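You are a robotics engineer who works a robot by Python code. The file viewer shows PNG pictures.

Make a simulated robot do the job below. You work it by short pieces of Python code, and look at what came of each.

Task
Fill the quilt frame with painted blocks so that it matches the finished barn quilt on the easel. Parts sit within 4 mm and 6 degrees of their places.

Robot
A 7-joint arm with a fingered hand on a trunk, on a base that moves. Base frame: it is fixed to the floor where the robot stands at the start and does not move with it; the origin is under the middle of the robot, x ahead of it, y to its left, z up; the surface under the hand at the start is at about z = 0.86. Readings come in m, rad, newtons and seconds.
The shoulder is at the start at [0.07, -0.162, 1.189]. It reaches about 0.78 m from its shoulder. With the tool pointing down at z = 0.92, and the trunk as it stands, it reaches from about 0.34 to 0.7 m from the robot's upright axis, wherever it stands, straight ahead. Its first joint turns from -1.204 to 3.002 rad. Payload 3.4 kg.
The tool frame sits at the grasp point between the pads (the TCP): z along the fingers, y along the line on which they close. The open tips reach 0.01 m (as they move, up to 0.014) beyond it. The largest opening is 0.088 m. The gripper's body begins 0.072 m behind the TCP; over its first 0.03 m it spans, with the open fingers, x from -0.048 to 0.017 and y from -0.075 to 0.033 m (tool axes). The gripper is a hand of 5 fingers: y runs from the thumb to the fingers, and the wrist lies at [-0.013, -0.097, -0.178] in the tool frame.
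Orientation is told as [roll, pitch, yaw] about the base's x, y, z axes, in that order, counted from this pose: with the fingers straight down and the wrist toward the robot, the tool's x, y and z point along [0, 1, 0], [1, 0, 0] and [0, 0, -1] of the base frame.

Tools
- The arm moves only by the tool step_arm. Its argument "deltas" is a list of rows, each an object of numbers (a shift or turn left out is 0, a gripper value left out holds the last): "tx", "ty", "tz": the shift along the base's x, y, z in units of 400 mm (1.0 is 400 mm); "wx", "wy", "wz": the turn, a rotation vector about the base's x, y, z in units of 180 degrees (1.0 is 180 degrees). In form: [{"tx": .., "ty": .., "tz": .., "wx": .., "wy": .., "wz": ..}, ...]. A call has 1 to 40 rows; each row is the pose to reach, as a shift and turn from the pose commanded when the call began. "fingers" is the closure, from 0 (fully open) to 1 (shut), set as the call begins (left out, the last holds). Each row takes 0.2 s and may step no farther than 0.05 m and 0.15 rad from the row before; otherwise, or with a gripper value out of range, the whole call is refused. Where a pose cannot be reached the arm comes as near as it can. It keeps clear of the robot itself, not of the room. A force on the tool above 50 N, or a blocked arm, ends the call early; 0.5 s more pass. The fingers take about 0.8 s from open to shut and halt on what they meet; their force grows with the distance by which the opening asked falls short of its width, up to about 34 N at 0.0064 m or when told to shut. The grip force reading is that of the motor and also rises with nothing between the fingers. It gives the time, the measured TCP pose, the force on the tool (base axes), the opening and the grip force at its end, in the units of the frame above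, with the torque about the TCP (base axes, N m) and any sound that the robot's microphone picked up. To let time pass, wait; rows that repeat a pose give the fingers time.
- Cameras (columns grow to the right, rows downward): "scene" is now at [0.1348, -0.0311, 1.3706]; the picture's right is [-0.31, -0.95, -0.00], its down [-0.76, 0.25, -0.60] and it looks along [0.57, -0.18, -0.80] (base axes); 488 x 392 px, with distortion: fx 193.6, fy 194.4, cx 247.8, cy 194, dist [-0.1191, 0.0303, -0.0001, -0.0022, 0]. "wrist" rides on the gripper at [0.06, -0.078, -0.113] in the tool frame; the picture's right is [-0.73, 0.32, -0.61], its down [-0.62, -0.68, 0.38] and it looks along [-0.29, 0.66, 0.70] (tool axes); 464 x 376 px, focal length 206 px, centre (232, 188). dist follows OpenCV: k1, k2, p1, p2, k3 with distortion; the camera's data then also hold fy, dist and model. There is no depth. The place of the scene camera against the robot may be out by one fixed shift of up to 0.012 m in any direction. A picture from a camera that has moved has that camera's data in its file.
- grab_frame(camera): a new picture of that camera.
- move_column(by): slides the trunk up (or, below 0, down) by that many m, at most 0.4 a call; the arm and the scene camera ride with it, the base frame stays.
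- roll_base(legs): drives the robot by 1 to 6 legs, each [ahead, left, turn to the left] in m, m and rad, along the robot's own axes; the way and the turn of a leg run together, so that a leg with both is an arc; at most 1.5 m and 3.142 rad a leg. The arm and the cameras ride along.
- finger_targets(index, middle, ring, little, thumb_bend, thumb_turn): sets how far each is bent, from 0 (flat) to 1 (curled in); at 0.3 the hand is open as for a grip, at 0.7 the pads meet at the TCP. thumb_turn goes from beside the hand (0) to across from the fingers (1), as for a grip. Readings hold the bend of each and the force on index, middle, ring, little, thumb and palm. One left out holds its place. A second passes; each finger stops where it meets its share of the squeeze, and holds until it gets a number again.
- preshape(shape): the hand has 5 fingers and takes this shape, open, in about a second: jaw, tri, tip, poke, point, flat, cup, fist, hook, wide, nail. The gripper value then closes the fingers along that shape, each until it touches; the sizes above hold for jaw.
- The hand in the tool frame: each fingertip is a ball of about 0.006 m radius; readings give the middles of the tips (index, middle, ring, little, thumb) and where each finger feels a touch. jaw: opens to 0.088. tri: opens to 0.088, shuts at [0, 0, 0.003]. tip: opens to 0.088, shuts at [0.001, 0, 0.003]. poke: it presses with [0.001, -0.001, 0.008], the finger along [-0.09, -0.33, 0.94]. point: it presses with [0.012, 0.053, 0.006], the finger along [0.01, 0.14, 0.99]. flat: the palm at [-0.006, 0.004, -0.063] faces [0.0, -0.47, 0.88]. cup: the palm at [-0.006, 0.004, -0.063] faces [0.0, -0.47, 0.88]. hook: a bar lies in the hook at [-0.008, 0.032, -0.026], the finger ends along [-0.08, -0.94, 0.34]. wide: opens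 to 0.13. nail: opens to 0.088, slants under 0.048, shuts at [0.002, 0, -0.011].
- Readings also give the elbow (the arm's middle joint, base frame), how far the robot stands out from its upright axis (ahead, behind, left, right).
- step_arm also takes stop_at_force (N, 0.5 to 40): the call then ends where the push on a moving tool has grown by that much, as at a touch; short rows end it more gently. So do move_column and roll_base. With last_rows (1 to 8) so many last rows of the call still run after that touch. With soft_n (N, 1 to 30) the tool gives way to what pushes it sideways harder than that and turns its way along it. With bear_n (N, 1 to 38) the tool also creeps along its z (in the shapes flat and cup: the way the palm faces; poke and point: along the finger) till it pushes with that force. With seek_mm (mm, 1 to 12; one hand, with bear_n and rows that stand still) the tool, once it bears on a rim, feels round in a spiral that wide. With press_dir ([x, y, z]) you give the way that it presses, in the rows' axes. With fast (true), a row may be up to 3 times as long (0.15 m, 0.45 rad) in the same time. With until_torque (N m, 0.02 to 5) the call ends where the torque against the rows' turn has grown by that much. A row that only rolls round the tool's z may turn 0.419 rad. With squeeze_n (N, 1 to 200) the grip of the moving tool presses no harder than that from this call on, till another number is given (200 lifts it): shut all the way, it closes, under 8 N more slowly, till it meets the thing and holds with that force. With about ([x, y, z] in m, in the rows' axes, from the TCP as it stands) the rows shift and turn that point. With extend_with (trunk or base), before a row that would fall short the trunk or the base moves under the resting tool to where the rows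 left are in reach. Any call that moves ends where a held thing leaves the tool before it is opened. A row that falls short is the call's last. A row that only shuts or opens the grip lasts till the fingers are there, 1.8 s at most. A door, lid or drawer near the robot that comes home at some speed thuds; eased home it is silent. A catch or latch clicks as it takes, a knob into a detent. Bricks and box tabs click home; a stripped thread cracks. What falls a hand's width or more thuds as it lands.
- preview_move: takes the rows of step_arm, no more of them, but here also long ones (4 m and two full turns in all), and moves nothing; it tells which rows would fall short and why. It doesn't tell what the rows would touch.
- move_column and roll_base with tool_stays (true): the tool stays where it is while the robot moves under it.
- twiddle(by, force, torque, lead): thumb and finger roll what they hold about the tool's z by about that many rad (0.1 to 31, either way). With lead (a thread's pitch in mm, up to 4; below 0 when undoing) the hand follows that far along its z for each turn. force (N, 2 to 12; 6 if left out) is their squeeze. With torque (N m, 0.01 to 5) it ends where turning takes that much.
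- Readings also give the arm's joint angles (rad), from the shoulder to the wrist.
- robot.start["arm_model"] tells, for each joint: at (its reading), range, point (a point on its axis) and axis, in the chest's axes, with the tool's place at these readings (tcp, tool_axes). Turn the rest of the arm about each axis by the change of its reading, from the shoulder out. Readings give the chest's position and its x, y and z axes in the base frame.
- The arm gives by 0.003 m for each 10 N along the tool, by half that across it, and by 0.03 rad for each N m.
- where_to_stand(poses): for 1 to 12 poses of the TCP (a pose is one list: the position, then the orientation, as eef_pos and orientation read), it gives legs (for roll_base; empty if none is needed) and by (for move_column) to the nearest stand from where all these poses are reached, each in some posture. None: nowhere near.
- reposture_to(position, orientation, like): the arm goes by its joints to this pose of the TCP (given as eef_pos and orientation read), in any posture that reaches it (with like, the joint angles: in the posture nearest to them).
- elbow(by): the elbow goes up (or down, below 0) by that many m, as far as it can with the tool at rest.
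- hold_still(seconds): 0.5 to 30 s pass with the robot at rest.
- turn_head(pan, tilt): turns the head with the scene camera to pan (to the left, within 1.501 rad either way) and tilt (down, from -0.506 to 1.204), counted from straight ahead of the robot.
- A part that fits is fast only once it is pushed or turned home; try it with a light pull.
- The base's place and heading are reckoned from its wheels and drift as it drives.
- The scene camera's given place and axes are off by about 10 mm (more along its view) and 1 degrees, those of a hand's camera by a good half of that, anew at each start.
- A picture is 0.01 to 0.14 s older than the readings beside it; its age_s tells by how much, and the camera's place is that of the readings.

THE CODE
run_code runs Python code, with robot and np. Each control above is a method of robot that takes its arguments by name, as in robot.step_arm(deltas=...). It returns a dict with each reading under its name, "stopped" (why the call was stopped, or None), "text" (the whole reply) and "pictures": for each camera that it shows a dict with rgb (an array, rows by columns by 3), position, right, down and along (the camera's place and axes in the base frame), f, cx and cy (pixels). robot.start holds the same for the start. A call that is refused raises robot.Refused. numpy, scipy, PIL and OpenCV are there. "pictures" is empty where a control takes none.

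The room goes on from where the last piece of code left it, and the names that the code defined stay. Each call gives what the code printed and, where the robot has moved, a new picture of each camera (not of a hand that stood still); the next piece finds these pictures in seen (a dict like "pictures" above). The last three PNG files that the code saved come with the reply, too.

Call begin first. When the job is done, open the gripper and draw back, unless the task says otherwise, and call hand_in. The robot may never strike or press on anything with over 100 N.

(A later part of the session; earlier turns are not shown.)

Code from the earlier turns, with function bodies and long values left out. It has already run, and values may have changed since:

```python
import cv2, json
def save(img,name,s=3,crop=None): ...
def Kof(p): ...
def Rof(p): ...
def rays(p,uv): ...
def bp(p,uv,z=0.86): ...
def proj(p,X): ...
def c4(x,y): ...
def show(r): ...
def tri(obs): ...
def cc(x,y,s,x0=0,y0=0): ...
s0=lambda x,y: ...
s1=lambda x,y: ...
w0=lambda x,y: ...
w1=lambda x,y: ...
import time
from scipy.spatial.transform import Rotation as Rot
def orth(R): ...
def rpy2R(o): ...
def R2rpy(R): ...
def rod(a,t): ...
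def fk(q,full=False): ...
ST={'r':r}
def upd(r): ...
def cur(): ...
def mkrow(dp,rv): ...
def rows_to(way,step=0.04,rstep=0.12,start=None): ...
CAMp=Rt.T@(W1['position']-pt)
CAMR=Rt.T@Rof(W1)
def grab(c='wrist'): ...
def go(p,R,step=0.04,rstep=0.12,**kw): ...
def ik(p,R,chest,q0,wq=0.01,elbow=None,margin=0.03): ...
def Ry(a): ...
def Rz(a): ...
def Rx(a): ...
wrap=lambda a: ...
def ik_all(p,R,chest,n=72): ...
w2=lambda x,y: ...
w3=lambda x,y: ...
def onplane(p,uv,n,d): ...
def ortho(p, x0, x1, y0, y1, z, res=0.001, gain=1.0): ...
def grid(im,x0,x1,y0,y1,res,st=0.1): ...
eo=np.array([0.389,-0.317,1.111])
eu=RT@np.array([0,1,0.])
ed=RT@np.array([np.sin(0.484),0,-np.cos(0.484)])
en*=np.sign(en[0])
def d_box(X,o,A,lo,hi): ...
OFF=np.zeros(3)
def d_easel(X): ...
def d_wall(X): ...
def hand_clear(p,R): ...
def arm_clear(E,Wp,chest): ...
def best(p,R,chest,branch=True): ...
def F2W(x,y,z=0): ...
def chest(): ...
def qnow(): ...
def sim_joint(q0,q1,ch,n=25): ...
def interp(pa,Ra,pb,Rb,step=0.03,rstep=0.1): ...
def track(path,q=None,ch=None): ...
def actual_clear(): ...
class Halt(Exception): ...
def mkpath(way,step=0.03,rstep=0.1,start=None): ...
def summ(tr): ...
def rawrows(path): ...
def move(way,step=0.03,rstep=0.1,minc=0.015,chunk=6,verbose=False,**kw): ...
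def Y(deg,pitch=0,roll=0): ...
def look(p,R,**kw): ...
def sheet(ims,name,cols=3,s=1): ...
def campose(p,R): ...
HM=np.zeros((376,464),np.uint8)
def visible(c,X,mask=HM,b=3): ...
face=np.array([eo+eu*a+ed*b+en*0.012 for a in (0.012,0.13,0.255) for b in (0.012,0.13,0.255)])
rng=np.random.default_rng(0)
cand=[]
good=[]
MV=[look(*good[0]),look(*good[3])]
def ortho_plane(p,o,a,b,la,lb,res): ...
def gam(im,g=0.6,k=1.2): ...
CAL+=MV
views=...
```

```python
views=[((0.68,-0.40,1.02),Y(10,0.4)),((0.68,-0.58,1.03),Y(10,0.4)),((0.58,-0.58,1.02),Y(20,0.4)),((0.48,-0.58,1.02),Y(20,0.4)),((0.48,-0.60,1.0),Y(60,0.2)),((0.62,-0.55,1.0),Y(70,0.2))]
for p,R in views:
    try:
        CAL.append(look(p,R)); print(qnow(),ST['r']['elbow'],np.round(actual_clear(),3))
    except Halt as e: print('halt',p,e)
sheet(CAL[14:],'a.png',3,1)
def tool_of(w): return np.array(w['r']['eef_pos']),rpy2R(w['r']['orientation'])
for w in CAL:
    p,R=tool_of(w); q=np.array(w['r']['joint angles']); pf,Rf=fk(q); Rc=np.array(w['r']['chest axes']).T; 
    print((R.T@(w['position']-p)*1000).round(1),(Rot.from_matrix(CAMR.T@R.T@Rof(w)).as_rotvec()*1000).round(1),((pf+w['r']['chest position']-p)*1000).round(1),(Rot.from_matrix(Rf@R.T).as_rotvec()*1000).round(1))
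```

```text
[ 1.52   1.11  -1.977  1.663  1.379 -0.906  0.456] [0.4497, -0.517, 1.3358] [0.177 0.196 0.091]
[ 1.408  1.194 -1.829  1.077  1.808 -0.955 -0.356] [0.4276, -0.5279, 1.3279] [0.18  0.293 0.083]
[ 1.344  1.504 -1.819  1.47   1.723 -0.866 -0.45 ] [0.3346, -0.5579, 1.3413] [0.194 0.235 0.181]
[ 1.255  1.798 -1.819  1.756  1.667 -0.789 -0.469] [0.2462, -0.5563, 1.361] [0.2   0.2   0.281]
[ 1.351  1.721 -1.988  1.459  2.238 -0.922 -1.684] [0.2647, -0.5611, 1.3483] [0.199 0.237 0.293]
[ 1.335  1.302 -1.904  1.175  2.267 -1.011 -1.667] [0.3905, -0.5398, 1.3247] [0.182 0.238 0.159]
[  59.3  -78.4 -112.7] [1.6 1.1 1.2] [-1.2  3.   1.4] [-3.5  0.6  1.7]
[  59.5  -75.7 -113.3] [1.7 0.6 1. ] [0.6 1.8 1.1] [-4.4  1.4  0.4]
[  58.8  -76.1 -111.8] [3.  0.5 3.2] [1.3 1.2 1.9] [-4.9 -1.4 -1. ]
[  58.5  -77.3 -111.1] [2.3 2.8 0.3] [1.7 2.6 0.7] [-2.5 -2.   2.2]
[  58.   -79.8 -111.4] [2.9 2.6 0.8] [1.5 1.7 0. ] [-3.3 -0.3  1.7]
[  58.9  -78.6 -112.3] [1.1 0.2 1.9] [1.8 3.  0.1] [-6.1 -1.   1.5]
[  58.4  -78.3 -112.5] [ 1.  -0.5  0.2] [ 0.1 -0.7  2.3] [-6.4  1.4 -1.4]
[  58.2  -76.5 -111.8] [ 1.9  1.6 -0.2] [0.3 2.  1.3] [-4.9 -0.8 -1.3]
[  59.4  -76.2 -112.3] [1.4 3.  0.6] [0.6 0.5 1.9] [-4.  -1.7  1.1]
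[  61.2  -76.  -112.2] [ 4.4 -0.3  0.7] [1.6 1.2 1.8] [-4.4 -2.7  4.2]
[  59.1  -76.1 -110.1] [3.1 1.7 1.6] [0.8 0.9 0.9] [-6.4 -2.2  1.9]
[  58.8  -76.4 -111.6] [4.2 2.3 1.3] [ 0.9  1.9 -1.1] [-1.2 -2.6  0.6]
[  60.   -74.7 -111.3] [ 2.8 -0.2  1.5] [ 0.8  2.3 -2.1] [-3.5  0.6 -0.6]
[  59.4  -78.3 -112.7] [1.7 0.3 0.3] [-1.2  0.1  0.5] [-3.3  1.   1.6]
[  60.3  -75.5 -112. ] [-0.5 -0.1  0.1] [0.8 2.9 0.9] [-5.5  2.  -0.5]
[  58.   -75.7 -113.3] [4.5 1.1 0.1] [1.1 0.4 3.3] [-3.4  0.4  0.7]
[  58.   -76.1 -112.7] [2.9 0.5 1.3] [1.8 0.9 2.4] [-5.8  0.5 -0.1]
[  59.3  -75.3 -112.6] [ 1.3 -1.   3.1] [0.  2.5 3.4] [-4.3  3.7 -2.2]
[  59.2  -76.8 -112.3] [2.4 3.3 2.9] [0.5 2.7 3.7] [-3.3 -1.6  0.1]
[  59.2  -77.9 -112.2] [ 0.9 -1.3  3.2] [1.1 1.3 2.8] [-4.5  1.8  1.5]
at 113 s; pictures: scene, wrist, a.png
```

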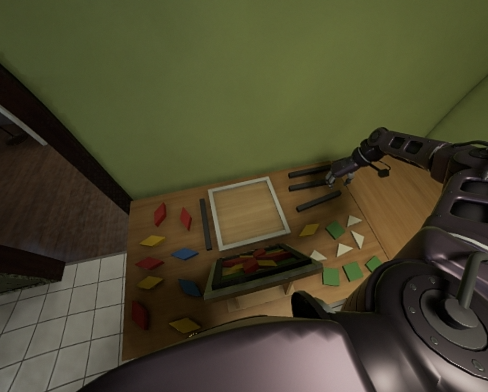

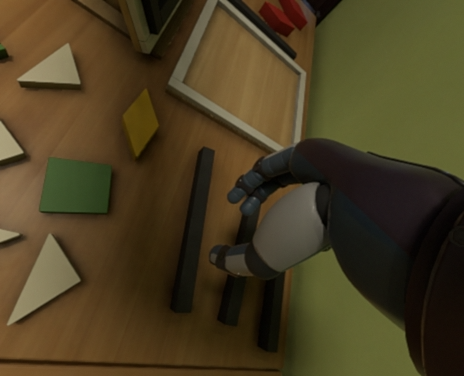

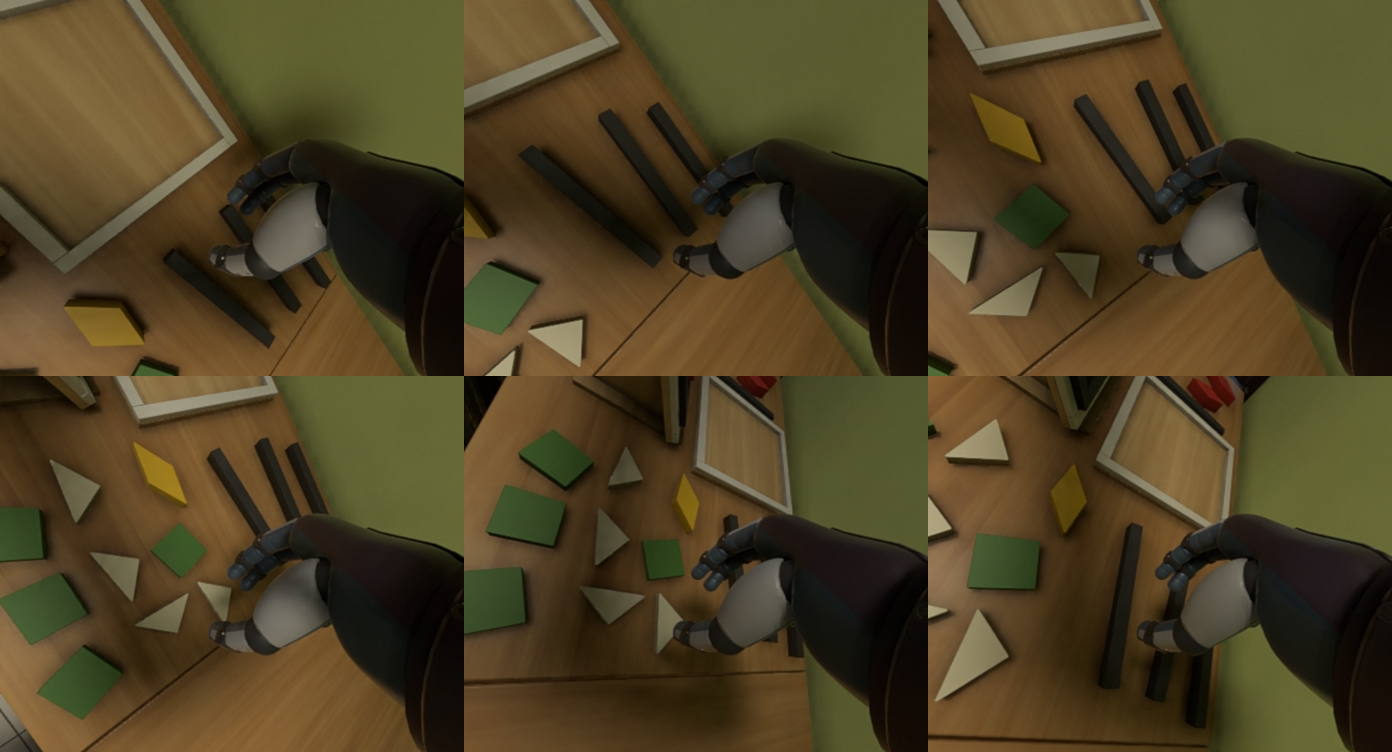

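```python
DIM=dict(sq=0.055,tri=0.054,dia=0.055,bl=0.21,bw=0.019,hG=0.008,hT=0.008,hY=0.014,hR=0.022,hB=0.014,hK=0.016,fo=0.264,fi=0.231,ft=0.880,ff=0.872,zt=0.860)
def poly(k,D):
    if k=='G': a=D['sq']/2; return np.array([[a,a],[-a,a],[-a,-a],[a,-a]])
    if k=='T': h=D['tri']/np.sqrt(2); return np.array([[h/2,0],[-h/2,h],[-h/2,-h]])
    if k in 'RYB': a=D['dia']*np.cos(np.pi/8); b=D['dia']*np.sin(np.pi/8); return np.array([[a,0],[0,b],[-a,0],[0,-b]])
    if k=='K': a=D['bl']/2;b=D['bw']/2; return np.array([[a,b],[-a,b],[-a,-b],[a,-b]])
d2r=np.radians
OBJ={n:np.array([x,y,d2r(t)]) for n,(x,y,t) in dict(R1=(.772,.098,-19),R2=(.722,0,5),R3=(.589,.15,81),R4=(.43,.19,5),Y1=(.669,.133,87),Y2=(.526,.156,89),Y3=(.37,.055,66),Y4=(.537,-.428,-78),
 B1=(.59,.026,76),B2=(.474,.027,41),G1=(.362,-.426,-24),G2=(.35,-.508,-2),G3=(.335,-.597,13),G4=(.504,-.526,14),T1=(.445,-.41,-12),T2=(.435,-.513,4),T3=(.521,-.614,1),T4=(.444,-.599,-92),
 K1=(.685,-.068,-3.5),K2=(.638,-.529,94.4),K3=(.72,-.538,84.5),K4=(.787,-.566,86.5),F=(.685,-.232,-2.7)).items()}
INF=set()   # blocks lying in the frame
SQ=np.array([[1,1],[-1,1],[-1,-1],[1,-1.]])/2
def verts(n,o,D):
    """(2m,3): bottom ring then top ring; frame: outer bottom, outer top, inner bottom, inner top"""
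    if len(o)==6:
        P2=poly(n[0],D); h=D['h'+n[0]]; L=np.r_[np.c_[P2,np.zeros(len(P2))],np.c_[P2,np.full(len(P2),h)]]
        return L@Rot.from_rotvec(o[3:]).as_matrix().T+o[:3]
    c,s=np.cos(o[2]),np.sin(o[2]); M=np.array([[c,s],[-s,c]])
    ring=lambda P2,z:np.c_[P2@M+o[:2],np.full(len(P2),z)]
    if n=='F': return np.r_[ring(SQ*D['fo'],D['zt']),ring(SQ*D['fo'],D['ft']),ring(SQ*D['fi'],D['ff']),ring(SQ*D['fi'],D['ft'])]
    z=D['ff'] if n in INF else D['zt']; P2=poly(n[0],D)
    return np.r_[ring(P2,z),ring(P2,z+D['h'+n[0]])]
def planes(V):
    m=len(V)//2; up=V[m]-V[0]; up/=np.linalg.norm(up); N=[up,-up]; d=[up@V[m],-up@V[0]]
    for i in range(m):
        n=np.cross(V[(i+1)%m]-V[i],up); n/=np.linalg.norm(n); N.append(n); d.append(n@V[i])
    return np.array(N),np.array(d)
def solids(O,D):
    out=[]
    for n,o in O.items():
        V=verts(n,o,D)
        if n=='F':
            for i in range(4):
                j=(i+1)%4; b=np.array([V[i],V[j],V[8+j],V[8+i]]); b[:,2]=D['zt']; t=b.copy(); t[:,2]=D['ft']
                out.append(('F',planes(np.r_[b,t])))
        else: out.append((n,planes(V)))
    c=np.array([eo+eu*a+ed*b+OFF for a,b in [(-.004,-.004),(-.004,.27),(.27,.27),(.27,-.004)]])
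    out.append(('E',planes(np.r_[c-0.03*en,c+0.018*en])))
    return out
def occluded(X,C,sol,skip=None,eps=0.0006):
    d=C-X; occ=np.zeros(len(X),bool)
    for n,(N,dd) in sol:
        if n==skip: continue
        den=d@N.T; num=(dd-eps)-X@N.T
        with np.errstate(all='ignore'): t=num/den
        t0=np.where(den<0,t,-np.inf).max(1); t1=np.where(den>0,t,np.inf).min(1)
        occ|=(t0<t1)&(t1>0)&(t0<1)
    return occ
def pj(C,Rc,X):
    c=(X-C)@Rc; return c[...,:2]/c[...,2:]*FOC+np.array([232.,188.])+PP, c[...,2]
FOC=206.2; PP=np.zeros(2)
def edges(n,V,C):
    """list of (a,b,type,other) ; type s=silhouette top, b=bottom, c=crease"""
    E=[]; rings=[(0,4,4,1)] if n=='F' else [(0,len(V)//2,len(V)//2,1)]
    if n=='F': rings.append((8,12,4,-1))
    for b0,t0,m,sg in rings:
        up=V[t0]-V[b0]; fr=[]
        for i in range(m):
            j=(i+1)%m; nn=sg*np.cross(V[b0+j]-V[b0+i],up); f=nn@(C-V[b0+i])>0; fr.append(f)
            if f: E+=[(b0+i,b0+j,'b',(t0+i,t0+j)),(t0+i,t0+j,'c',(b0+i,b0+j))]
            else: E.append((t0+i,t0+j,'s',None))
        if sg>0:
            for i in range(m):
                if fr[i]!=fr[i-1]: E.append((b0+i,t0+i,'v',None))
    return E
from scipy.ndimage import map_coordinates, gaussian_filter1d
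def prep(w):
    if 'f32' not in w: w['f32']=cv2.GaussianBlur(np.asarray(w['rgb']).astype(np.float32),(0,0),0.5)
    return w['f32']
def samples(w,C,Rc,O,D,names,L=4,mask=None,sp=4,types='sbcv',sol=None,ming=2.5):
    img=prep(w); mask=w.get('mask',HM) if mask is None else mask
    sol=solids(O,D) if sol is None else sol; rec=[]
    for n in names:
        V=verts(n,O[n],D); uv,z=pj(C,Rc,V)
        if n!='F' and ((z<0.03).any() or uv[:,0].max()<0 or uv[:,0].min()>464 or uv[:,1].max()<0 or uv[:,1].min()>376): continue
        for a,b,ty,oth in edges(n,V,C):
            if ty not in types: continue
            if min(z[a],z[b])<0.03: k=80
            else:
                ln=np.linalg.norm(uv[a]-uv[b]); k=min(int((ln-4)/sp),120)
            if k<1: continue
            t=(np.arange(k)+1)/(k+1); X=V[a]+(V[b]-V[a])*t[:,None]; u,zz=pj(C,Rc,X)
            ok=(zz>0.03)&(u[:,0]>4)&(u[:,0]<459)&(u[:,1]>4)&(u[:,1]<371)
            ii=np.clip(np.nan_to_num(u).round().astype(int),0,[463,375]); ok&=mask[ii[:,1],ii[:,0]]==0
            if not ok.any(): continue
            t,X,u=t[ok],X[ok],u[ok]
            tg=pj(C,Rc,X+(V[b]-V[a])*0.01)[0]-u; tg/=np.linalg.norm(tg,axis=1)[:,None]; nr=np.c_[tg[:,1],-tg[:,0]]
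            ok=~occluded(X,C,sol,skip=None if n=='F' else n)
            wd=np.full(len(t),99.)
            if oth is not None: wd=np.abs(((pj(C,Rc,V[oth[0]]+(V[oth[1]]-V[oth[0]])*t[:,None])[0]-u)*nr).sum(1)); ok&=wd>3
            for i in np.nonzero(ok)[0]: rec.append((n,a,b,ty,t[i],u[i],nr[i],wd[i]))
    if not rec: return None
    U=np.array([r_[5] for r_ in rec]); Nn=np.array([r_[6] for r_ in rec]); Tg=np.c_[-Nn[:,1],Nn[:,0]]; WD=np.array([r_[7] for r_ in rec])
    s=np.arange(-L-2,L+2.01,0.25); prof=0
    for tt in (-1.5,-.5,.5,1.5):
        G=(U[:,None]+Nn[:,None]*s[None,:,None]+Tg[:,None]*tt).astype(np.float32)
        prof=prof+cv2.remap(img,G[...,0],G[...,1],cv2.INTER_CUBIC,borderMode=cv2.BORDER_REPLICATE)/4
    g=gaussian_filter1d(prof,2,axis=1,order=1)*4
    lum=g.mean(2,keepdims=True); mag=np.sqrt((lum[...,0])**2+2.0*((g-lum)**2).sum(2))
    lim=np.minimum(L,WD*0.55)[:,None]
    pk=np.zeros_like(mag,bool); pk[:,1:-1]=(mag[:,1:-1]>=mag[:,:-2])&(mag[:,1:-1]>mag[:,2:])
    sc=np.where(pk&(np.abs(s)[None]<=lim),mag*np.exp(-0.5*(s[None]/(0.8*lim))**2),0)
    k=sc.argmax(1); ar=np.arange(len(k)); k=np.clip(k,1,len(s)-2); m0,m1,m2=mag[ar,k-1],mag[ar,k],mag[ar,k+1]
    off=s[k]+0.25*0.5*(m0-m2)/np.minimum(m0-2*m1+m2,-1e-6)
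    ok=(sc.max(1)>0)&(m1>ming)
    return dict(n=np.array([r_[0] for r_ in rec])[ok],a=np.array([r_[1] for r_ in rec])[ok],b=np.array([r_[2] for r_ in rec])[ok],ty=np.array([r_[3] for r_ in rec])[ok],t=np.array([r_[4] for r_ in rec])[ok],
                u=(U+Nn*off[:,None])[ok],nr=Nn[ok],w=np.minimum(m1/10,1)[ok],off=off[ok],tot=len(rec))
def resid(S_,C,Rc,VV):
    X=np.zeros((len(S_['t']),3))
    if 'idx' not in S_: S_['idx']={n:np.nonzero(S_['n']==n)[0] for n in set(S_['n'])}
    for n,i in S_['idx'].items():
        V=VV[n]; X[i]=V[S_['a'][i]]+(V[S_['b'][i]]-V[S_['a'][i]])*S_['t'][i,None]
    return ((pj(C,Rc,X)[0]-S_['u'])*S_['nr']).sum(1)
CAMp0=np.mean([tool_of(w)[1].T@(w['position']-tool_of(w)[0]) for w in CAL],0); CAMR0=orth(np.mean([tool_of(w)[1].T@Rof(w) for w in CAL],0))
def tool_avg(w):
    p,R=tool_of(w); R2=Rof(w)@CAMR0.T; Rm=orth(R+R2); p2=w['position']-Rm@CAMp0
    return (p+p2)/2,Rm
CAMp,CAMR=CAMp0.copy(),CAMR0.copy()
def cam_of(w):
    p,R=tool_avg(w); return p+R@CAMp,R@CAMR
def overlay(w,C,Rc,O,D,S_=None,s=3,names=None,g=True):
    im=cv2.resize(gam(w['rgb'],0.7,1.15) if g else w['rgb'],None,fx=s,fy=s,interpolation=cv2.INTER_CUBIC); sol=solids(O,D)
    for n in (O if names is None else names):
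        V=verts(n,O[n],D)
        for a,b,ty,_ in edges(n,V,C):
            X=V[a]+(V[b]-V[a])*np.linspace(0,1,max(3,int(np.linalg.norm(V[a]-V[b])/0.003)))[:,None]; u,z=pj(C,Rc,X); ok=(z>0.03)&~occluded(X,C,sol,None if n=='F' else n)
            for p_ in u[ok]:
                x,y=((p_+.5)*s-.5).round().astype(int)
                if 0<=x<im.shape[1]-1 and 0<=y<im.shape[0]-1: im[y:y+1+(s>2),x:x+1+(s>2)]=(0,255,255)
    if S_ is not None:
        for p_ in S_['u']:
            x,y=((p_+.5)*s-.5).round().astype(int); im[max(y,0):y+2,max(x,0):x+2]=(255,0,255)
    return im
sheet([overlay(CAL[i],*cam_of(CAL[i]),OBJ,DIM,s=1.5) for i in (2,6,13,12,17,19)],'a.png',2)
```

```text
at 113 s; pictures: a.png
```

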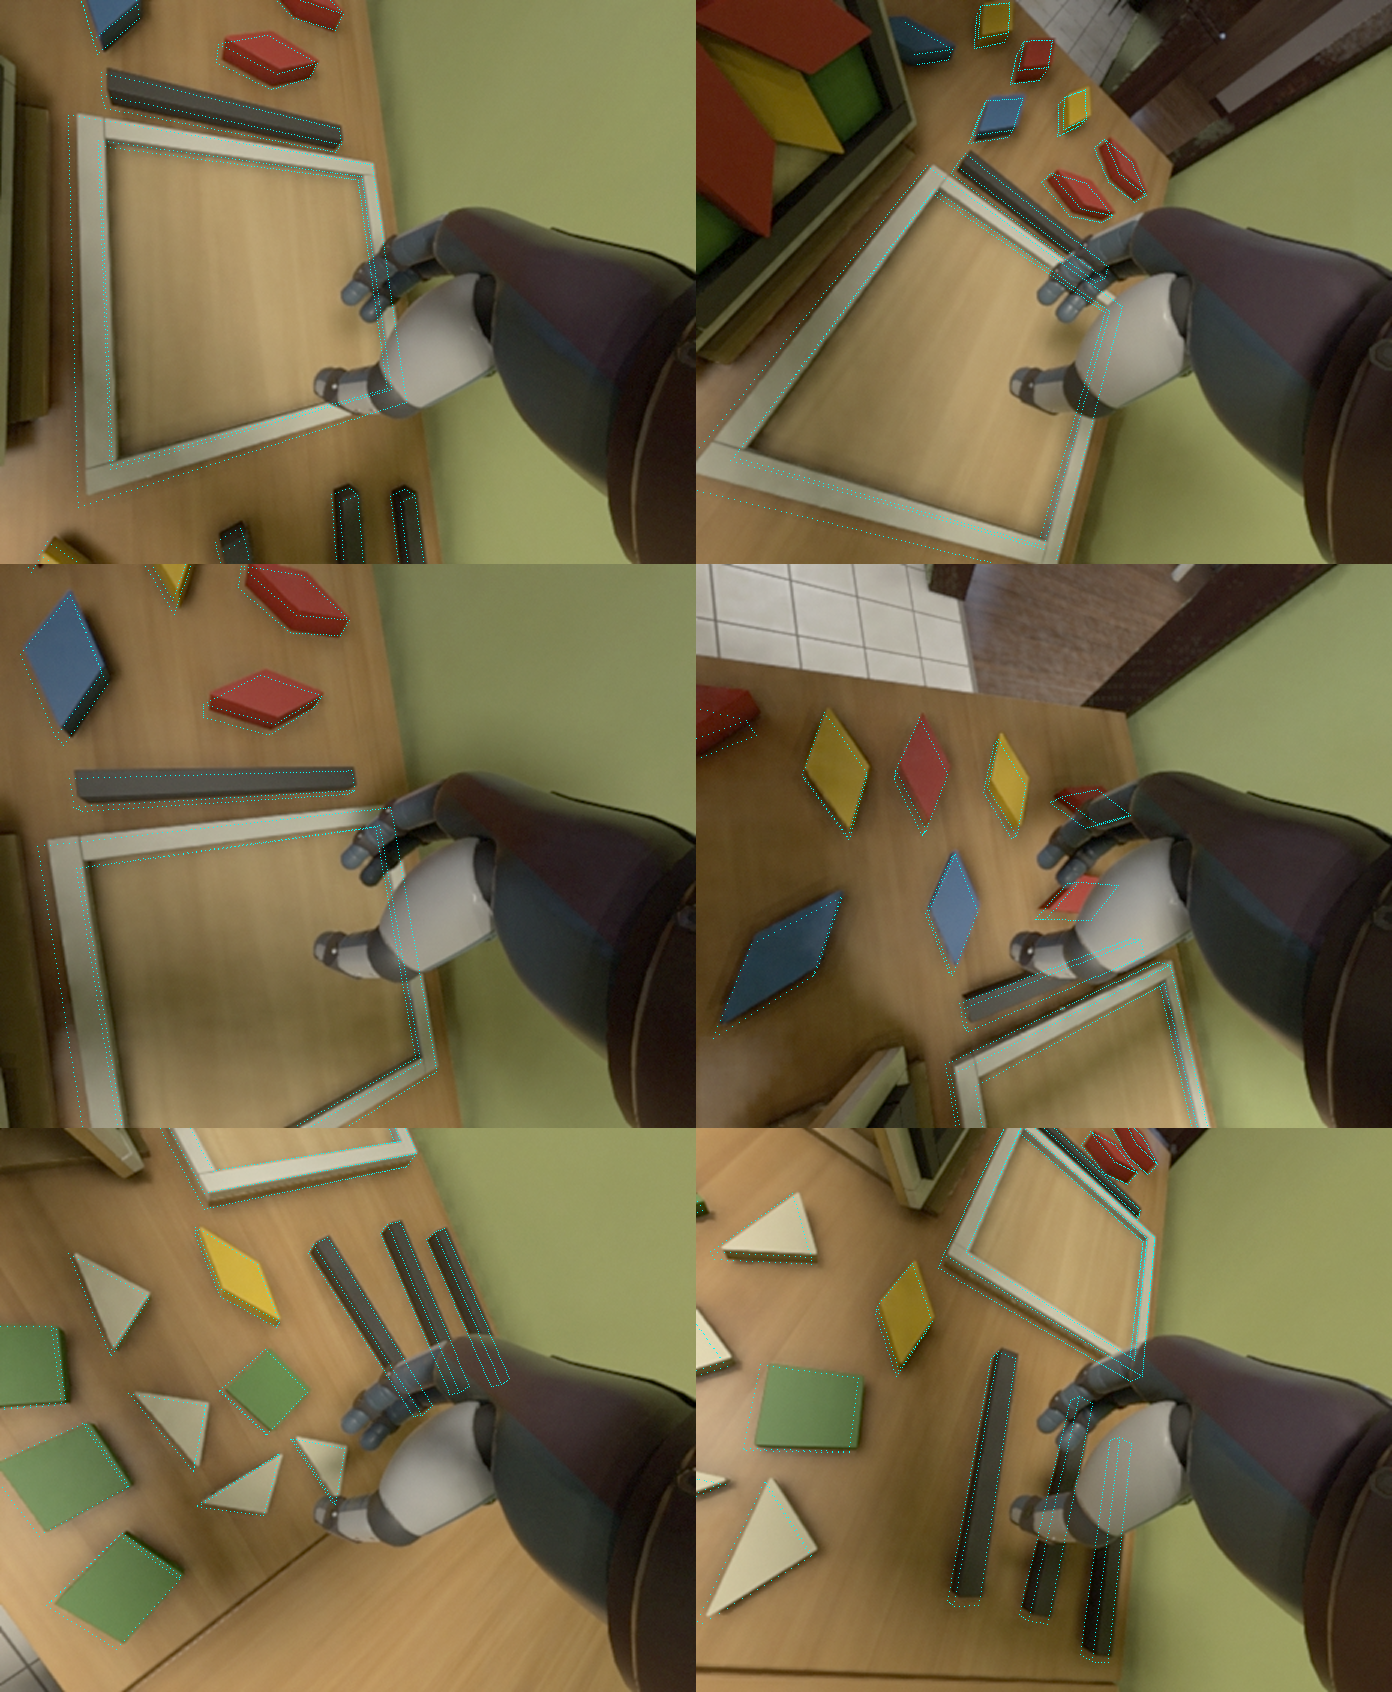

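```python
def rv2R(v):
    a=np.linalg.norm(v); return np.eye(3) if a<1e-12 else rod(v/a,a)
def gn(f,x,it=3,h=1e-6,c=0.7):
    for _ in range(it):
        r0,nrob=f(x); J=np.empty((len(r0),len(x)))
        for k in range(len(x)):
            x2=x.copy(); x2[k]+=h; J[:,k]=(f(x2)[0]-r0)/h
        w=np.ones(len(r0)); w[:nrob]=1/(1+(r0[:nrob]/c)**2)
        H=J.T@(J*w[:,None]); x=x-np.linalg.solve(H+1e-6*np.eye(len(x)),J.T@(w*r0))
    return x,H
def bundle(views,names,dkeys,Ls,fitcam=True,sp=5,sig=(0.0006,0.0012)):
    global CAMp,CAMR
    TA=[tool_avg(w) for w in views]
    for w in views: w.setdefault('dx',np.zeros(6))
    for L in Ls:
        SS=[]
        for w,(p,R) in zip(views,TA):
            R2=rv2R(w['dx'][3:])@R; SS.append(samples(w,p+R@CAMp+w['dx'][:3],R2@CAMR,OBJ,DIM,names,L=L,sp=sp))
        ng=6+3*len(names)+len(dkeys); nv=len(views)
        x=np.r_[np.zeros(ng),np.concatenate([w['dx'] for w in views])]
        def glob(x):
            D=dict(DIM); 
            for i,k in enumerate(dkeys): D[k]+=x[6+3*len(names)+i]
            return D,{n:OBJ[n]+x[6+3*i:9+3*i] for i,n in enumerate(names)},CAMp+x[:3],rv2R(x[3:6])@CAMR
        def rview(i,G,VV,dx):
            p,R=TA[i]; return resid(SS[i],p+R@G[2]+dx[:3],rv2R(dx[3:])@R@G[3],VV)
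        def allv(x):
            G=glob(x); VV={n:verts(n,G[1][n],G[0]) for n in names}
            return G,VV,[rview(i,G,VV,x[ng+6*i:ng+6*i+6]) for i in range(nv)]
        Wt=np.concatenate([s['w']*np.where(s['ty']=='b',0.6,1) for s in SS]); ofs=np.cumsum([0]+[len(s['w']) for s in SS])
        for it in range(2):
            G,VV,rs=allv(x); r0=np.concatenate(rs); J=np.zeros((len(r0),len(x))); h=1e-6
            for k in range(ng):
                x2=x.copy(); x2[k]+=h; J[:,k]=(np.concatenate(allv(x2)[2])-r0)/h
            for i in range(nv):
                for k in range(6):
                    dx=x[ng+6*i:ng+6*i+6].copy(); dx[k]+=h; J[ofs[i]:ofs[i+1],ng+6*i+k]=(rview(i,G,VV,dx)-rs[i])/h
            wt=Wt/(1+(r0/max(0.4,L/4))**2)/0.7**2
            pr=np.r_[np.full(3,1/0.01**2 if fitcam else 1e14),np.full(3,1/0.02**2 if fitcam else 1e14),np.tile([1e4,1e4,50],len(names)),np.full(len(dkeys),1/0.003**2),np.tile([1/sig[0]**2]*3+[1/sig[1]**2]*3,nv)]
            H=J.T@(J*wt[:,None])+np.diag(pr); x=x-np.linalg.solve(H,J.T@(wt*r0)+pr*x)
        G,VV,rs=allv(x); DIM.update(G[0]); OBJ.update(G[1]); CAMp,CAMR=G[2],G[3]
        for i,w in enumerate(views): w['dx']=x[ng+6*i:ng+6*i+6]
        r0=np.concatenate(rs); print(L,len(r0),'mad',np.median(abs(r0)).round(3))
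    return SS,rs,np.sqrt(np.diag(np.linalg.inv(H)))
t0=time.time()
names=[n for n in OBJ if n not in('R4','Y3')]
SS,rs,sd=bundle(CAL,names,['zt','ft','ff'],[6,5])
SS,rs,sd=bundle(CAL,names,list(DIM),[4,3,2.5,2,1.5])
print(time.time()-t0)
print({k:round(v*1000,2) for k,v in DIM.items()})
print(CAMp*1000,(CAMp-CAMp0)*1000,Rot.from_matrix(CAMR@CAMR0.T).as_rotvec()*1000,sd[:6]*1000)
print(np.array([w['dx'] for w in CAL]).round(4)*1000)
def cam2(w):
    p,R=tool_avg(w); dx=w.get('dx',np.zeros(6)); return p+R@CAMp+dx[:3],rv2R(dx[3:])@R@CAMR
sheet([overlay(CAL[i],*cam2(CAL[i]),OBJ,DIM,s=1.5) for i in (2,6,13,12,17,19)],'a.png',2)
```

```text
6 6341 mad 0.362
5 6689 mad 0.223
4 6861 mad 0.105
3 7412 mad 0.105
2.5 7437 mad 0.104
2 7413 mad 0.103
1.5 7389 mad 0.101
18.028554677963257
{'sq': np.float64(54.8), 'tri': np.float64(54.68), 'dia': np.float64(54.72), 'bl': np.float64(209.95), 'bw': np.float64(18.8), 'hG': np.float64(10.64), 'hT': np.float64(10.84), 'hY': np.float64(18.73), 'hR': np.float64(26.2), 'hB': np.float64(18.75), 'hK': np.float64(19.35), 'fo': np.float64(264.25), 'fi': np.float64(232.21), 'ft': np.float64(879.06), 'ff': np.float64(870.2), 'zt': np.float64(858.66)}
[  59.5835  -80.3355 -112.3444] [ 0.5207 -3.5415 -0.2312] [ 0.3425  3.2338 -2.8035] [0.2951 0.3455 1.0625 0.5102 0.4839 0.7951]
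[[-0.9 -0.2  0.1  0.2  1.2  0.7]
 [-0.1  0.6 -0.2  0.2  0.3  0.3]
 [-0.2 -0.1  0.5 -0.3 -0.   0.1]
 [ 0.   0.2  0.3  0.4  0.  -0.5]
 [-0.   0.   0.3  0.2 -0.2 -0.4]
 [-0.  -0.3  0.  -0.2 -0.2 -0.3]
 [-0.3 -0.2  0.1 -0.4  0.4 -0.9]
 [ 1.5  0.9 -0.5  0.5 -0.7 -0.9]
 [-0.5 -0.4  0.1 -0.4  0.3  0.7]
 [ 0.1 -0.2  0.1 -0.8  0.4  0.2]
 [ 0.1  0.5  0.4 -1.1  0.   1.1]
 [ 0.2 -0.2 -0.4  0.5 -0.1  0.9]
 [-0.2 -0.4 -0.4 -0.4  0.2 -0.2]
 [-0.1 -0.4 -0.5  1.2  0.2  0.6]
 [-0.2  0.3 -0.7  0.6  0.4  0.3]
 [ 0.1 -0.1  0.2  0.3  0.2  0.3]
 [ 0.6 -0.  -0.  -0.3 -0.3 -0.9]
 [-0.2  0.2  0.2 -0.1  0.5 -0.1]
 [-0.1  0.2  0.1  1.2 -0.3 -0.3]
 [ 0.2 -0.5  0.3  0.5  0.2 -1.3]]
at 113 s; pictures: a.png
```

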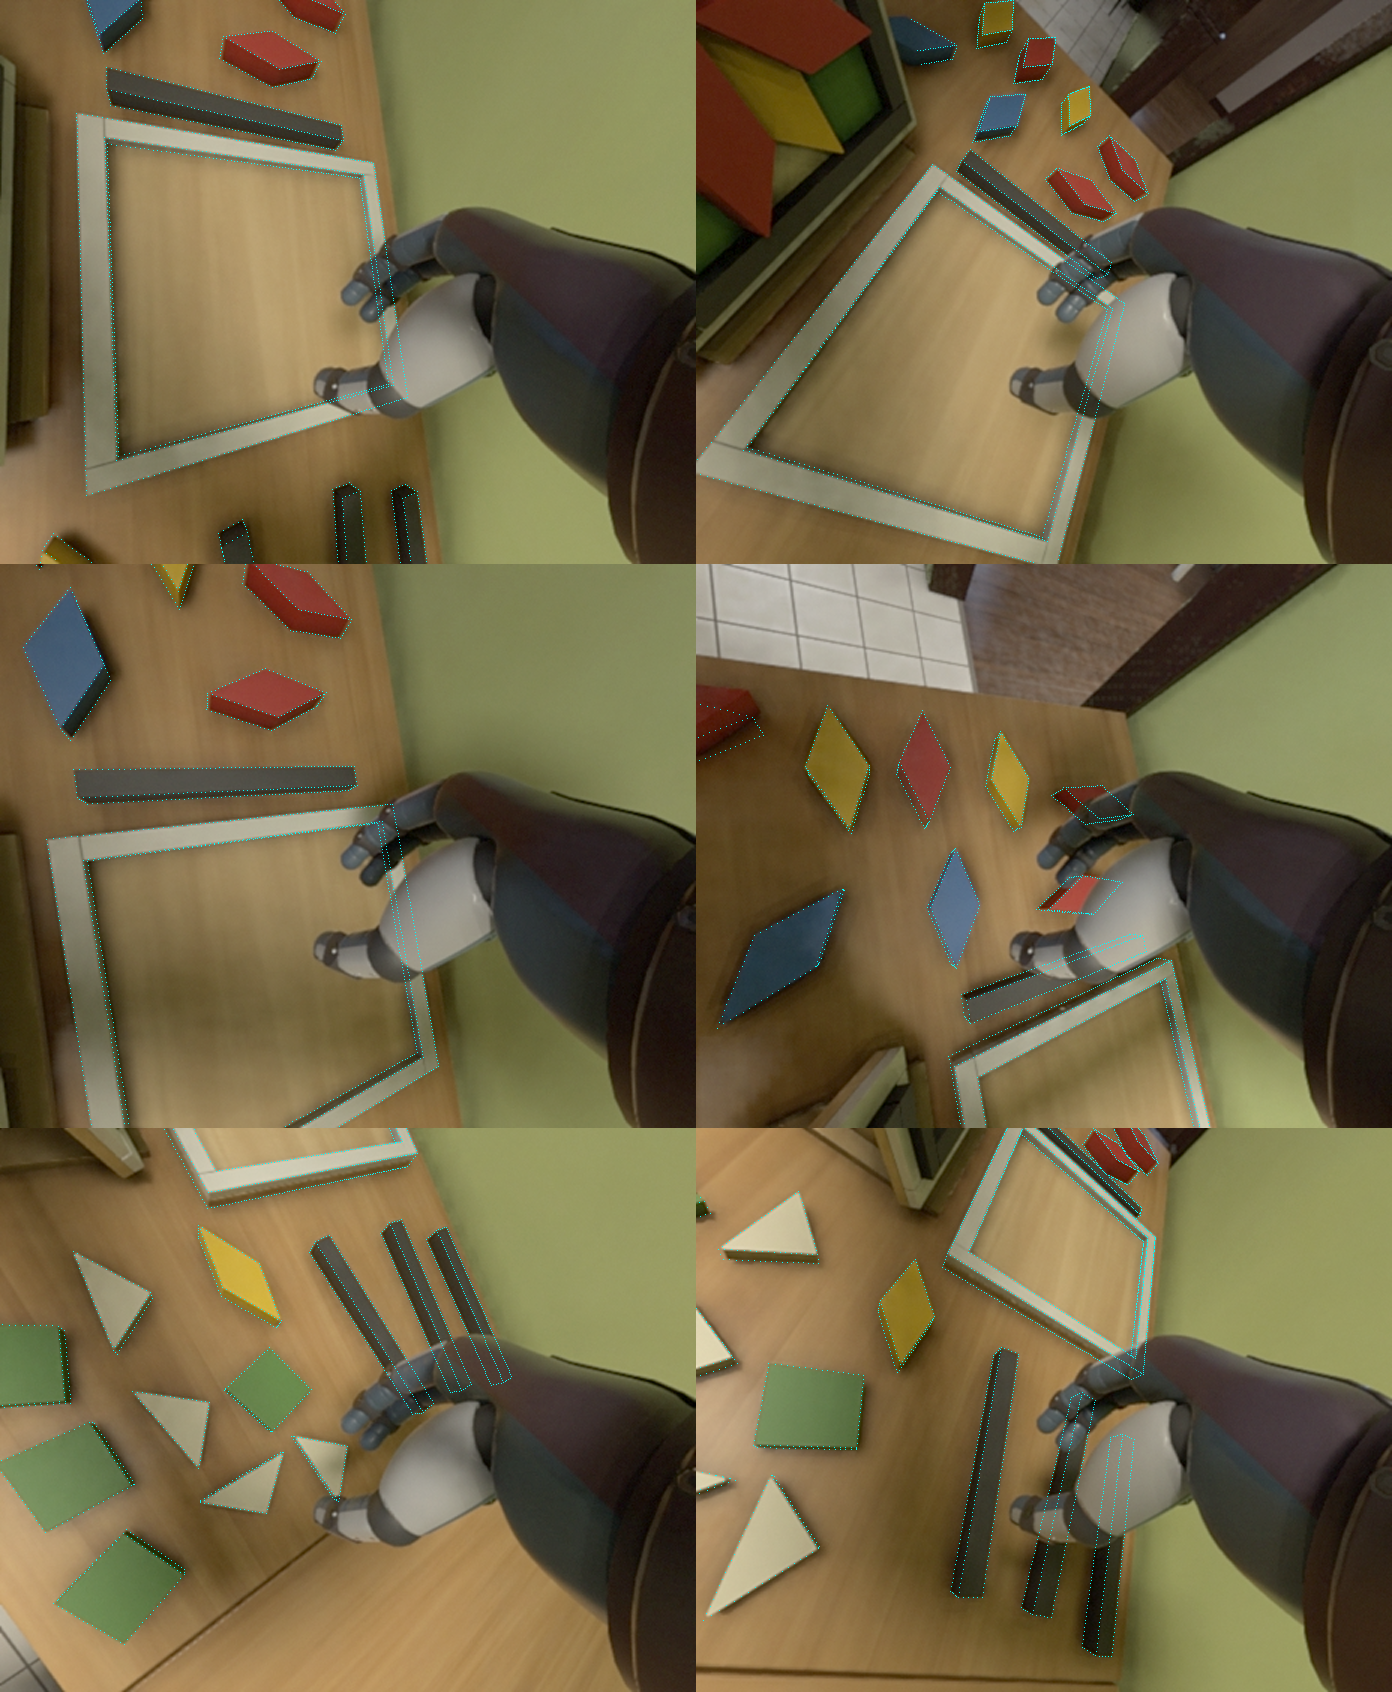

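```python
for n,o in OBJ.items(): print(n,o[:2],np.degrees(o[2]).round(1))
move([((0.64,-0.5,1.08),Y(20,0)),((0.69,-0.45,1.12),Y(0,-0.55))])
HMS={}; ims=[]
for f in (0.2,0.28,0.36,0.44,0.52,0.6,0.68,0.76,0.84):
    r=upd(robot.step_arm(deltas=[{}]*3,fingers=f)); w=grab()
    im=w['rgb'].astype(np.float32); im=cv2.GaussianBlur(im,(0,0),0.8)
    green=(im[...,1]-im[...,2]>0.28*im[...,1])&(im[...,1]>35)&(im[...,1]>=0.95*im[...,0])
    m=((~green)&(cv2.dilate(HM,np.ones((61,61),np.uint8))>0)).astype(np.uint8)
    m=cv2.morphologyEx(m,cv2.MORPH_CLOSE,np.ones((3,3),np.uint8))
    ft=np.array(r['fingertips']); HMS[f]=(m,ft); print(f,r['opening'],ft[[0,1,4]].round(4).tolist())
    o=w['rgb'].copy(); o[cv2.morphologyEx(m,cv2.MORPH_GRADIENT,np.ones((2,2),np.uint8))>0]=(255,0,255)
    for u in pj(CAMp,CAMR,ft[[0,1,4]])[0]: cv2.circle(o,tuple(u.round().astype(int)),1,(255,255,0),-1)
    ims.append(o[120:320,160:360])
sheet(ims,'a.png',3,2)
```

```text
R1 [0.7719 0.1012] -24.4
R2 [0.7224 0.0045] 1.9
R3 [0.5884 0.1547] 81.4
R4 [0.43 0.19] 5.0
Y1 [0.6694 0.139 ] 88.1
Y2 [0.5247 0.1596] 88.5
Y3 [0.37  0.055] 66.0
Y4 [ 0.5348 -0.4271] -78.7
B1 [0.5885 0.0296] 77.5
B2 [0.473  0.0311] 41.5
G1 [ 0.3612 -0.4252] -26.0
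G2 [ 0.3496 -0.5081] -2.7
G3 [ 0.3347 -0.597 ] 14.9
G4 [ 0.5047 -0.5258] 14.7
T1 [ 0.4444 -0.4083] -11.7
T2 [ 0.4349 -0.5117] 5.4
T3 [ 0.5206 -0.6125] 1.6
T4 [ 0.4435 -0.5979] -93.3
K1 [ 0.6843 -0.064 ] -3.8
K2 [ 0.6369 -0.5263] 94.2
K3 [ 0.7195 -0.5362] 84.6
K4 [ 0.7869 -0.5641] 86.5
F [ 0.6855 -0.2293] -2.7
0.2 0.0693 [[0.0071, 0.0409, 0.003], [-0.0081, 0.0418, 0.0034], [-0.0009, -0.0419, 0.0018]]
0.28 0.0617 [[0.007, 0.0374, 0.0027], [-0.0066, 0.0379, 0.003], [0.0009, -0.0385, 0.0013]]
0.36 0.055 [[0.0064, 0.0343, 0.0022], [-0.0062, 0.0342, 0.0025], [0.0002, -0.0339, 0.0036]]
0.44 0.0478 [[0.0076, 0.0306, 0.0023], [-0.007, 0.03, 0.0035], [0.0002, -0.0311, 0.0032]]
0.52 0.0409 [[0.0072, 0.0256, 0.0028], [-0.0071, 0.0268, 0.0029], [0.0001, -0.027, 0.0021]]
0.6 0.0348 [[0.0066, 0.0236, 0.0034], [-0.0066, 0.0226, 0.0036], [0.0, -0.0238, 0.0028]]
0.68 0.0259 [[0.0068, 0.0194, 0.0044], [-0.0065, 0.0204, 0.0039], [-0.0006, -0.0201, 0.0026]]
0.76 0.0205 [[0.0068, 0.0158, 0.0026], [-0.0068, 0.016, 0.004], [0.0001, -0.0173, 0.0015]]
0.84 0.013 [[0.0072, 0.0139, 0.0036], [-0.0064, 0.0133, 0.0029], [-0.0008, -0.0127, 0.0017]]
at 128 s; pictures: scene, wrist, a.png
```

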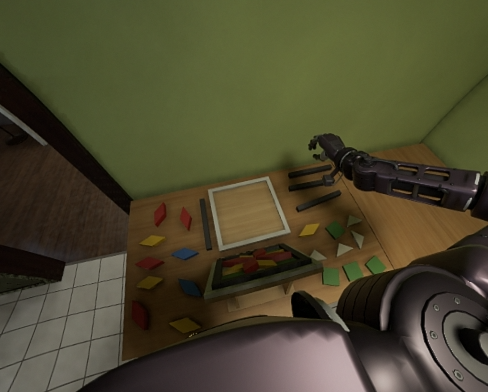

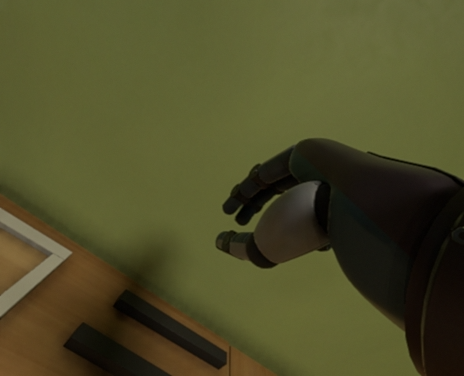

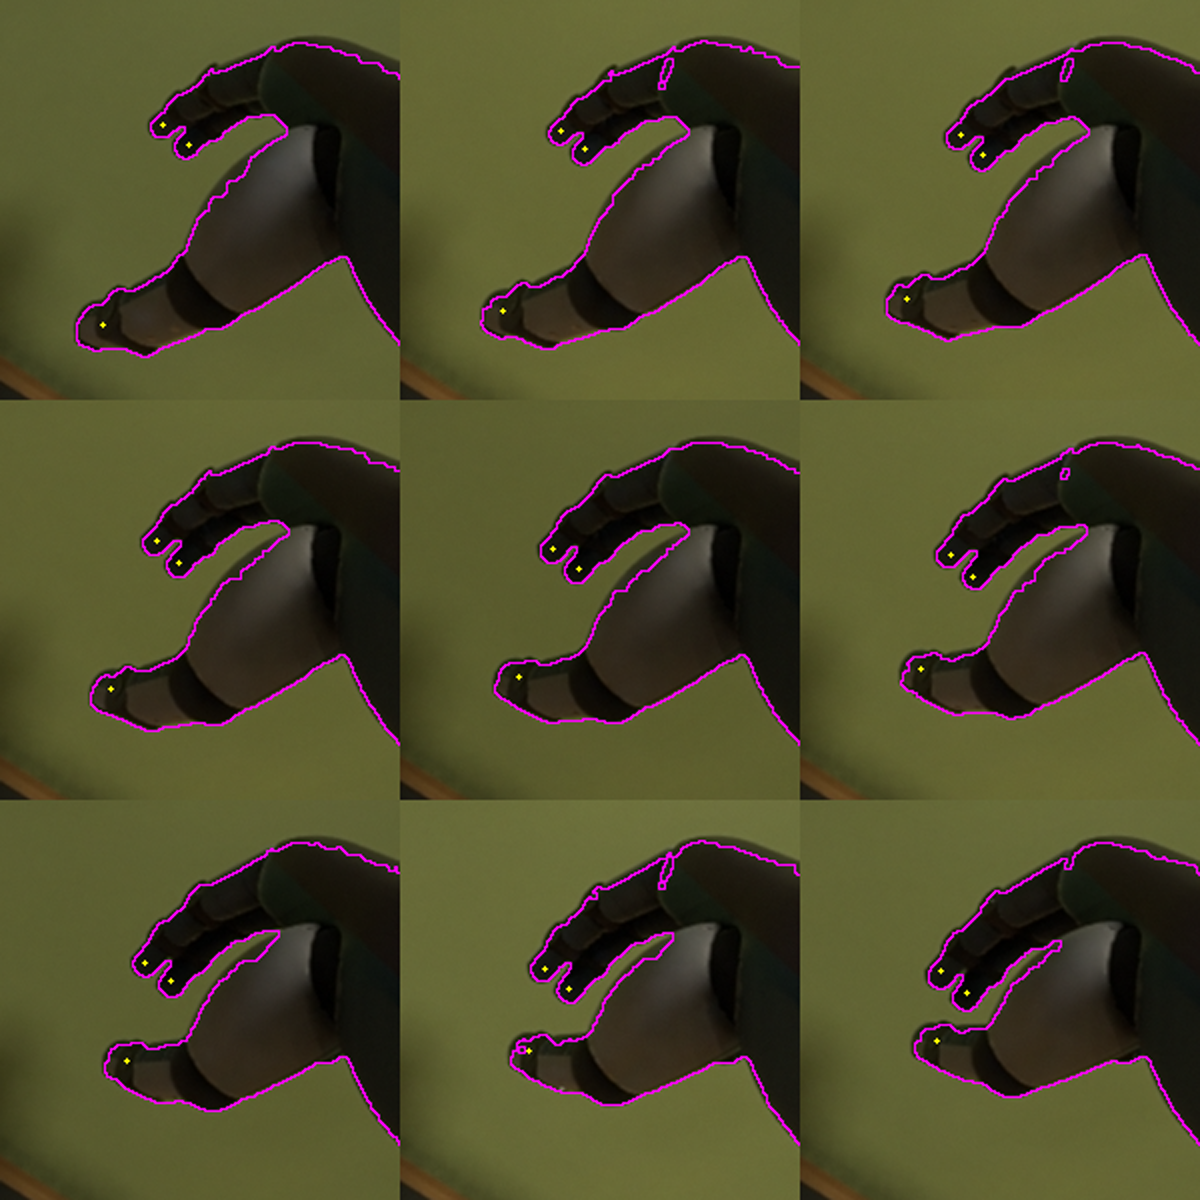

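```python
HMD={f:cv2.dilate(cv2.morphologyEx(m,cv2.MORPH_CLOSE,np.ones((7,7),np.uint8)),cv2.getStructuringElement(cv2.MORPH_ELLIPSE,(11,11))) for f,(m,ft) in HMS.items()}
def tipgap(r):
    ft=np.array(r['fingertips']); return (ft[0,1]+ft[1,1])/2-ft[4,1]-0.012
def grabm():
    w=grab(); f=1-tipgap(w['r'])/0.088; ks=sorted(HMD,key=lambda k:abs(k-f))
    w['mask']=HMD[ks[0]]|(HMD[ks[1]] if abs(ks[1]-f)<0.065 else 0); return w
def rel(dp=(0,0,0),rv=(0,0,0),n=None,hold=0,step=0.01,**kw):
    dp=np.asarray(dp,float); rv=np.asarray(rv,float)
    if n is None: n=max(1,int(np.ceil(max(np.linalg.norm(dp)/step,np.linalg.norm(rv)/0.08))))
    rows=[mkrow(dp*i/n,rv*i/n) for i in range(1,n+1)]+[mkrow(dp,rv)]*hold
    return upd(robot.step_arm(deltas=rows,**kw))
def fitview(w,free,fixed=(),Ls=(4,2.5,1.5),camsig=(0.0006,0.0012),O=None,sp=3,objsig=(0.01,0.15),verbose=False):
    """fit planar poses of 'free' objects and the camera (anchored by prior and 'fixed' objects)"""
    O=dict(OBJ if O is None else O); p,R=tool_avg(w); dx=np.zeros(6); names=list(free)+list(fixed); O0={n:O[n].copy() for n in free}
    for L in Ls:
        S_=samples(w,p+R@CAMp+dx[:3],rv2R(dx[3:])@R@CAMR,O,DIM,names,L=L,sp=sp)
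        VF={n:verts(n,O[n],DIM) for n in fixed}; wt=np.sqrt(S_['w']*np.where(S_['ty']=='b',0.5,1))/0.5
        def f(x):
            VV=dict(VF); pri=[x[:3]/camsig[0],x[3:6]/camsig[1]]
            for i,n in enumerate(free):
                o=x[6+3*i:9+3*i]; VV[n]=verts(n,o,DIM); pri.append((o-O0[n])/[objsig[0],objsig[0],objsig[1]])
            r_=resid(S_,p+R@CAMp+x[:3],rv2R(x[3:6])@R@CAMR,VV)*wt
            return np.concatenate([r_]+pri),len(r_)
        x,H=gn(f,np.concatenate([dx]+[O[n] for n in free]),it=3,c=max(0.8,L/2))
        dx=x[:6]
        for i,n in enumerate(free): O[n]=x[6+3*i:9+3*i]
    r_=f(x)[0][:len(wt)]/wt; sd=np.sqrt(np.diag(np.linalg.inv(H)))
    w['dx']=dx; w['S']=S_
    info={n:(len(i),round(float(np.median(abs(r_[i]))),2),round(float(np.mean(abs(r_[i])<0.6)),2)) for n,i in S_['idx'].items()}
    R2=rv2R(dx[3:])@R; C=p+R@CAMp+dx[:3]
    return dict(O=O,p=C-R2@CAMp,R=R2,C=C,Rc=R2@CAMR,info=info,sd=sd,dx=dx)
FC=np.array([*OBJ['F'][:2],0.88]); TY=OBJ['F'][2]; RT=Rz(TY)
upd(robot.step_arm(deltas=[{}]*3,fingers=0.36))
move([((0.68,-0.35,1.03),Y(0)),((0.69,-0.23,0.93),Y(0)),((0.69,-0.23,0.892),Y(0))])
for k in range(12):
    r=rel((0,0,-0.002 if k<4 else -0.001),hold=3,stop_at_force=4)
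    w=grabm(); ft=fitview(w,[],['F','K1','R2'])
    print(k,r['stopped'],r['eef_pos'],ft['p'],r['force'],r['finger forces'])
    if r['stopped'] or r['force'][2]>2.5: break
print(r['text'])
r=rel((0,0,0.03))
```

```text
0 None [0.6877, -0.2309, 0.8899] [ 0.6887 -0.2297  0.8891] [0.0, 0.0, 0.6] [0.0, 0.1, 0.0, 0.0, 0.0, 0.0]
1 None [0.6881, -0.2315, 0.8862] [ 0.6883 -0.2303  0.8865] [0.1, 0.1, 0.1] [0.0, 0.0, 0.0, 0.0, 0.0, 0.0]
2 None [0.688, -0.2299, 0.8854] [ 0.6884 -0.2299  0.8847] [0.3, 0.1, 0.3] [0.0, 0.1, 0.0, 0.0, 0.1, 0.0]
3 None [0.6876, -0.2303, 0.8835] [ 0.6882 -0.2295  0.8833] [0.0, 0.4, 0.2] [0.0, 0.0, 0.0, 0.0, 0.1, 0.1]
4 None [0.6886, -0.2299, 0.883] [ 0.6877 -0.2304  0.8829] [0.6, 0.6, -0.7] [0.0, 0.1, 0.0, 0.0, 0.0, 0.1]
5 None [0.6878, -0.2311, 0.8824] [ 0.6879 -0.2299  0.8818] [-0.4, 0.1, 1.5] [0.0, 1.7, 0.0, 0.1, 0.1, 0.0]
6 None [0.688, -0.2305, 0.8823] [ 0.6883 -0.2297  0.8817] [-0.9, 0.7, 4.4] [0.0, 4.3, 0.0, 0.0, 0.0, 0.0]
time: 140.4
eef_pos: [0.688, -0.2305, 0.8823]
orientation: [0.003, 0.0, 0.001]
force: [-0.9, 0.7, 4.4]
mean force: [-0.62, -0.07, 3.36]
torque: [-0.07, -0.14, -0.03]
opening: 0.0557
finger_force: 0.1
shape: tri
bend: [0.45, 0.45, 0.95, 0.96, 0.44, 0.99]
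finger forces: [0.0, 4.3, 0.0, 0.0, 0.0, 0.0]
fingertips: [[0.0075, 0.0343, 0.0031], [-0.0081, 0.0337, 0.0024], [-0.0209, -0.0058, -0.0476], [-0.0298, -0.0071, -0.0522], [0.0, -0.0351, 0.0019]]
touch: [-, [-0.0105, 0.0331, 0.0105], -, -, -]
joint angles: [1.126, 0.667, -2.07, 1.677, 0.185, -0.894, 1.843]
elbow: [0.5172, -0.4228, 1.2376]
joints allow a turn about the tool's z of: [2.443, -2.443]
trunk travel left (down, up): [-0.845, 0.095]
robot x, y, heading: [0.2171, -0.0869, 0.004]
stands out: [0.528, 0.261, 0.261, 0.41]
chest position: [0.2189, -0.0925, 1.3583]
chest axes: [[1.0, -0.0004, -0.0002], [0.0004, 1.0, 0.0015], [0.0002, -0.0015, 1.0]]
head pan, tilt: [-0.3, 1.002]
stops so far: 1
at 142 s; pictures: scene, wrist
```

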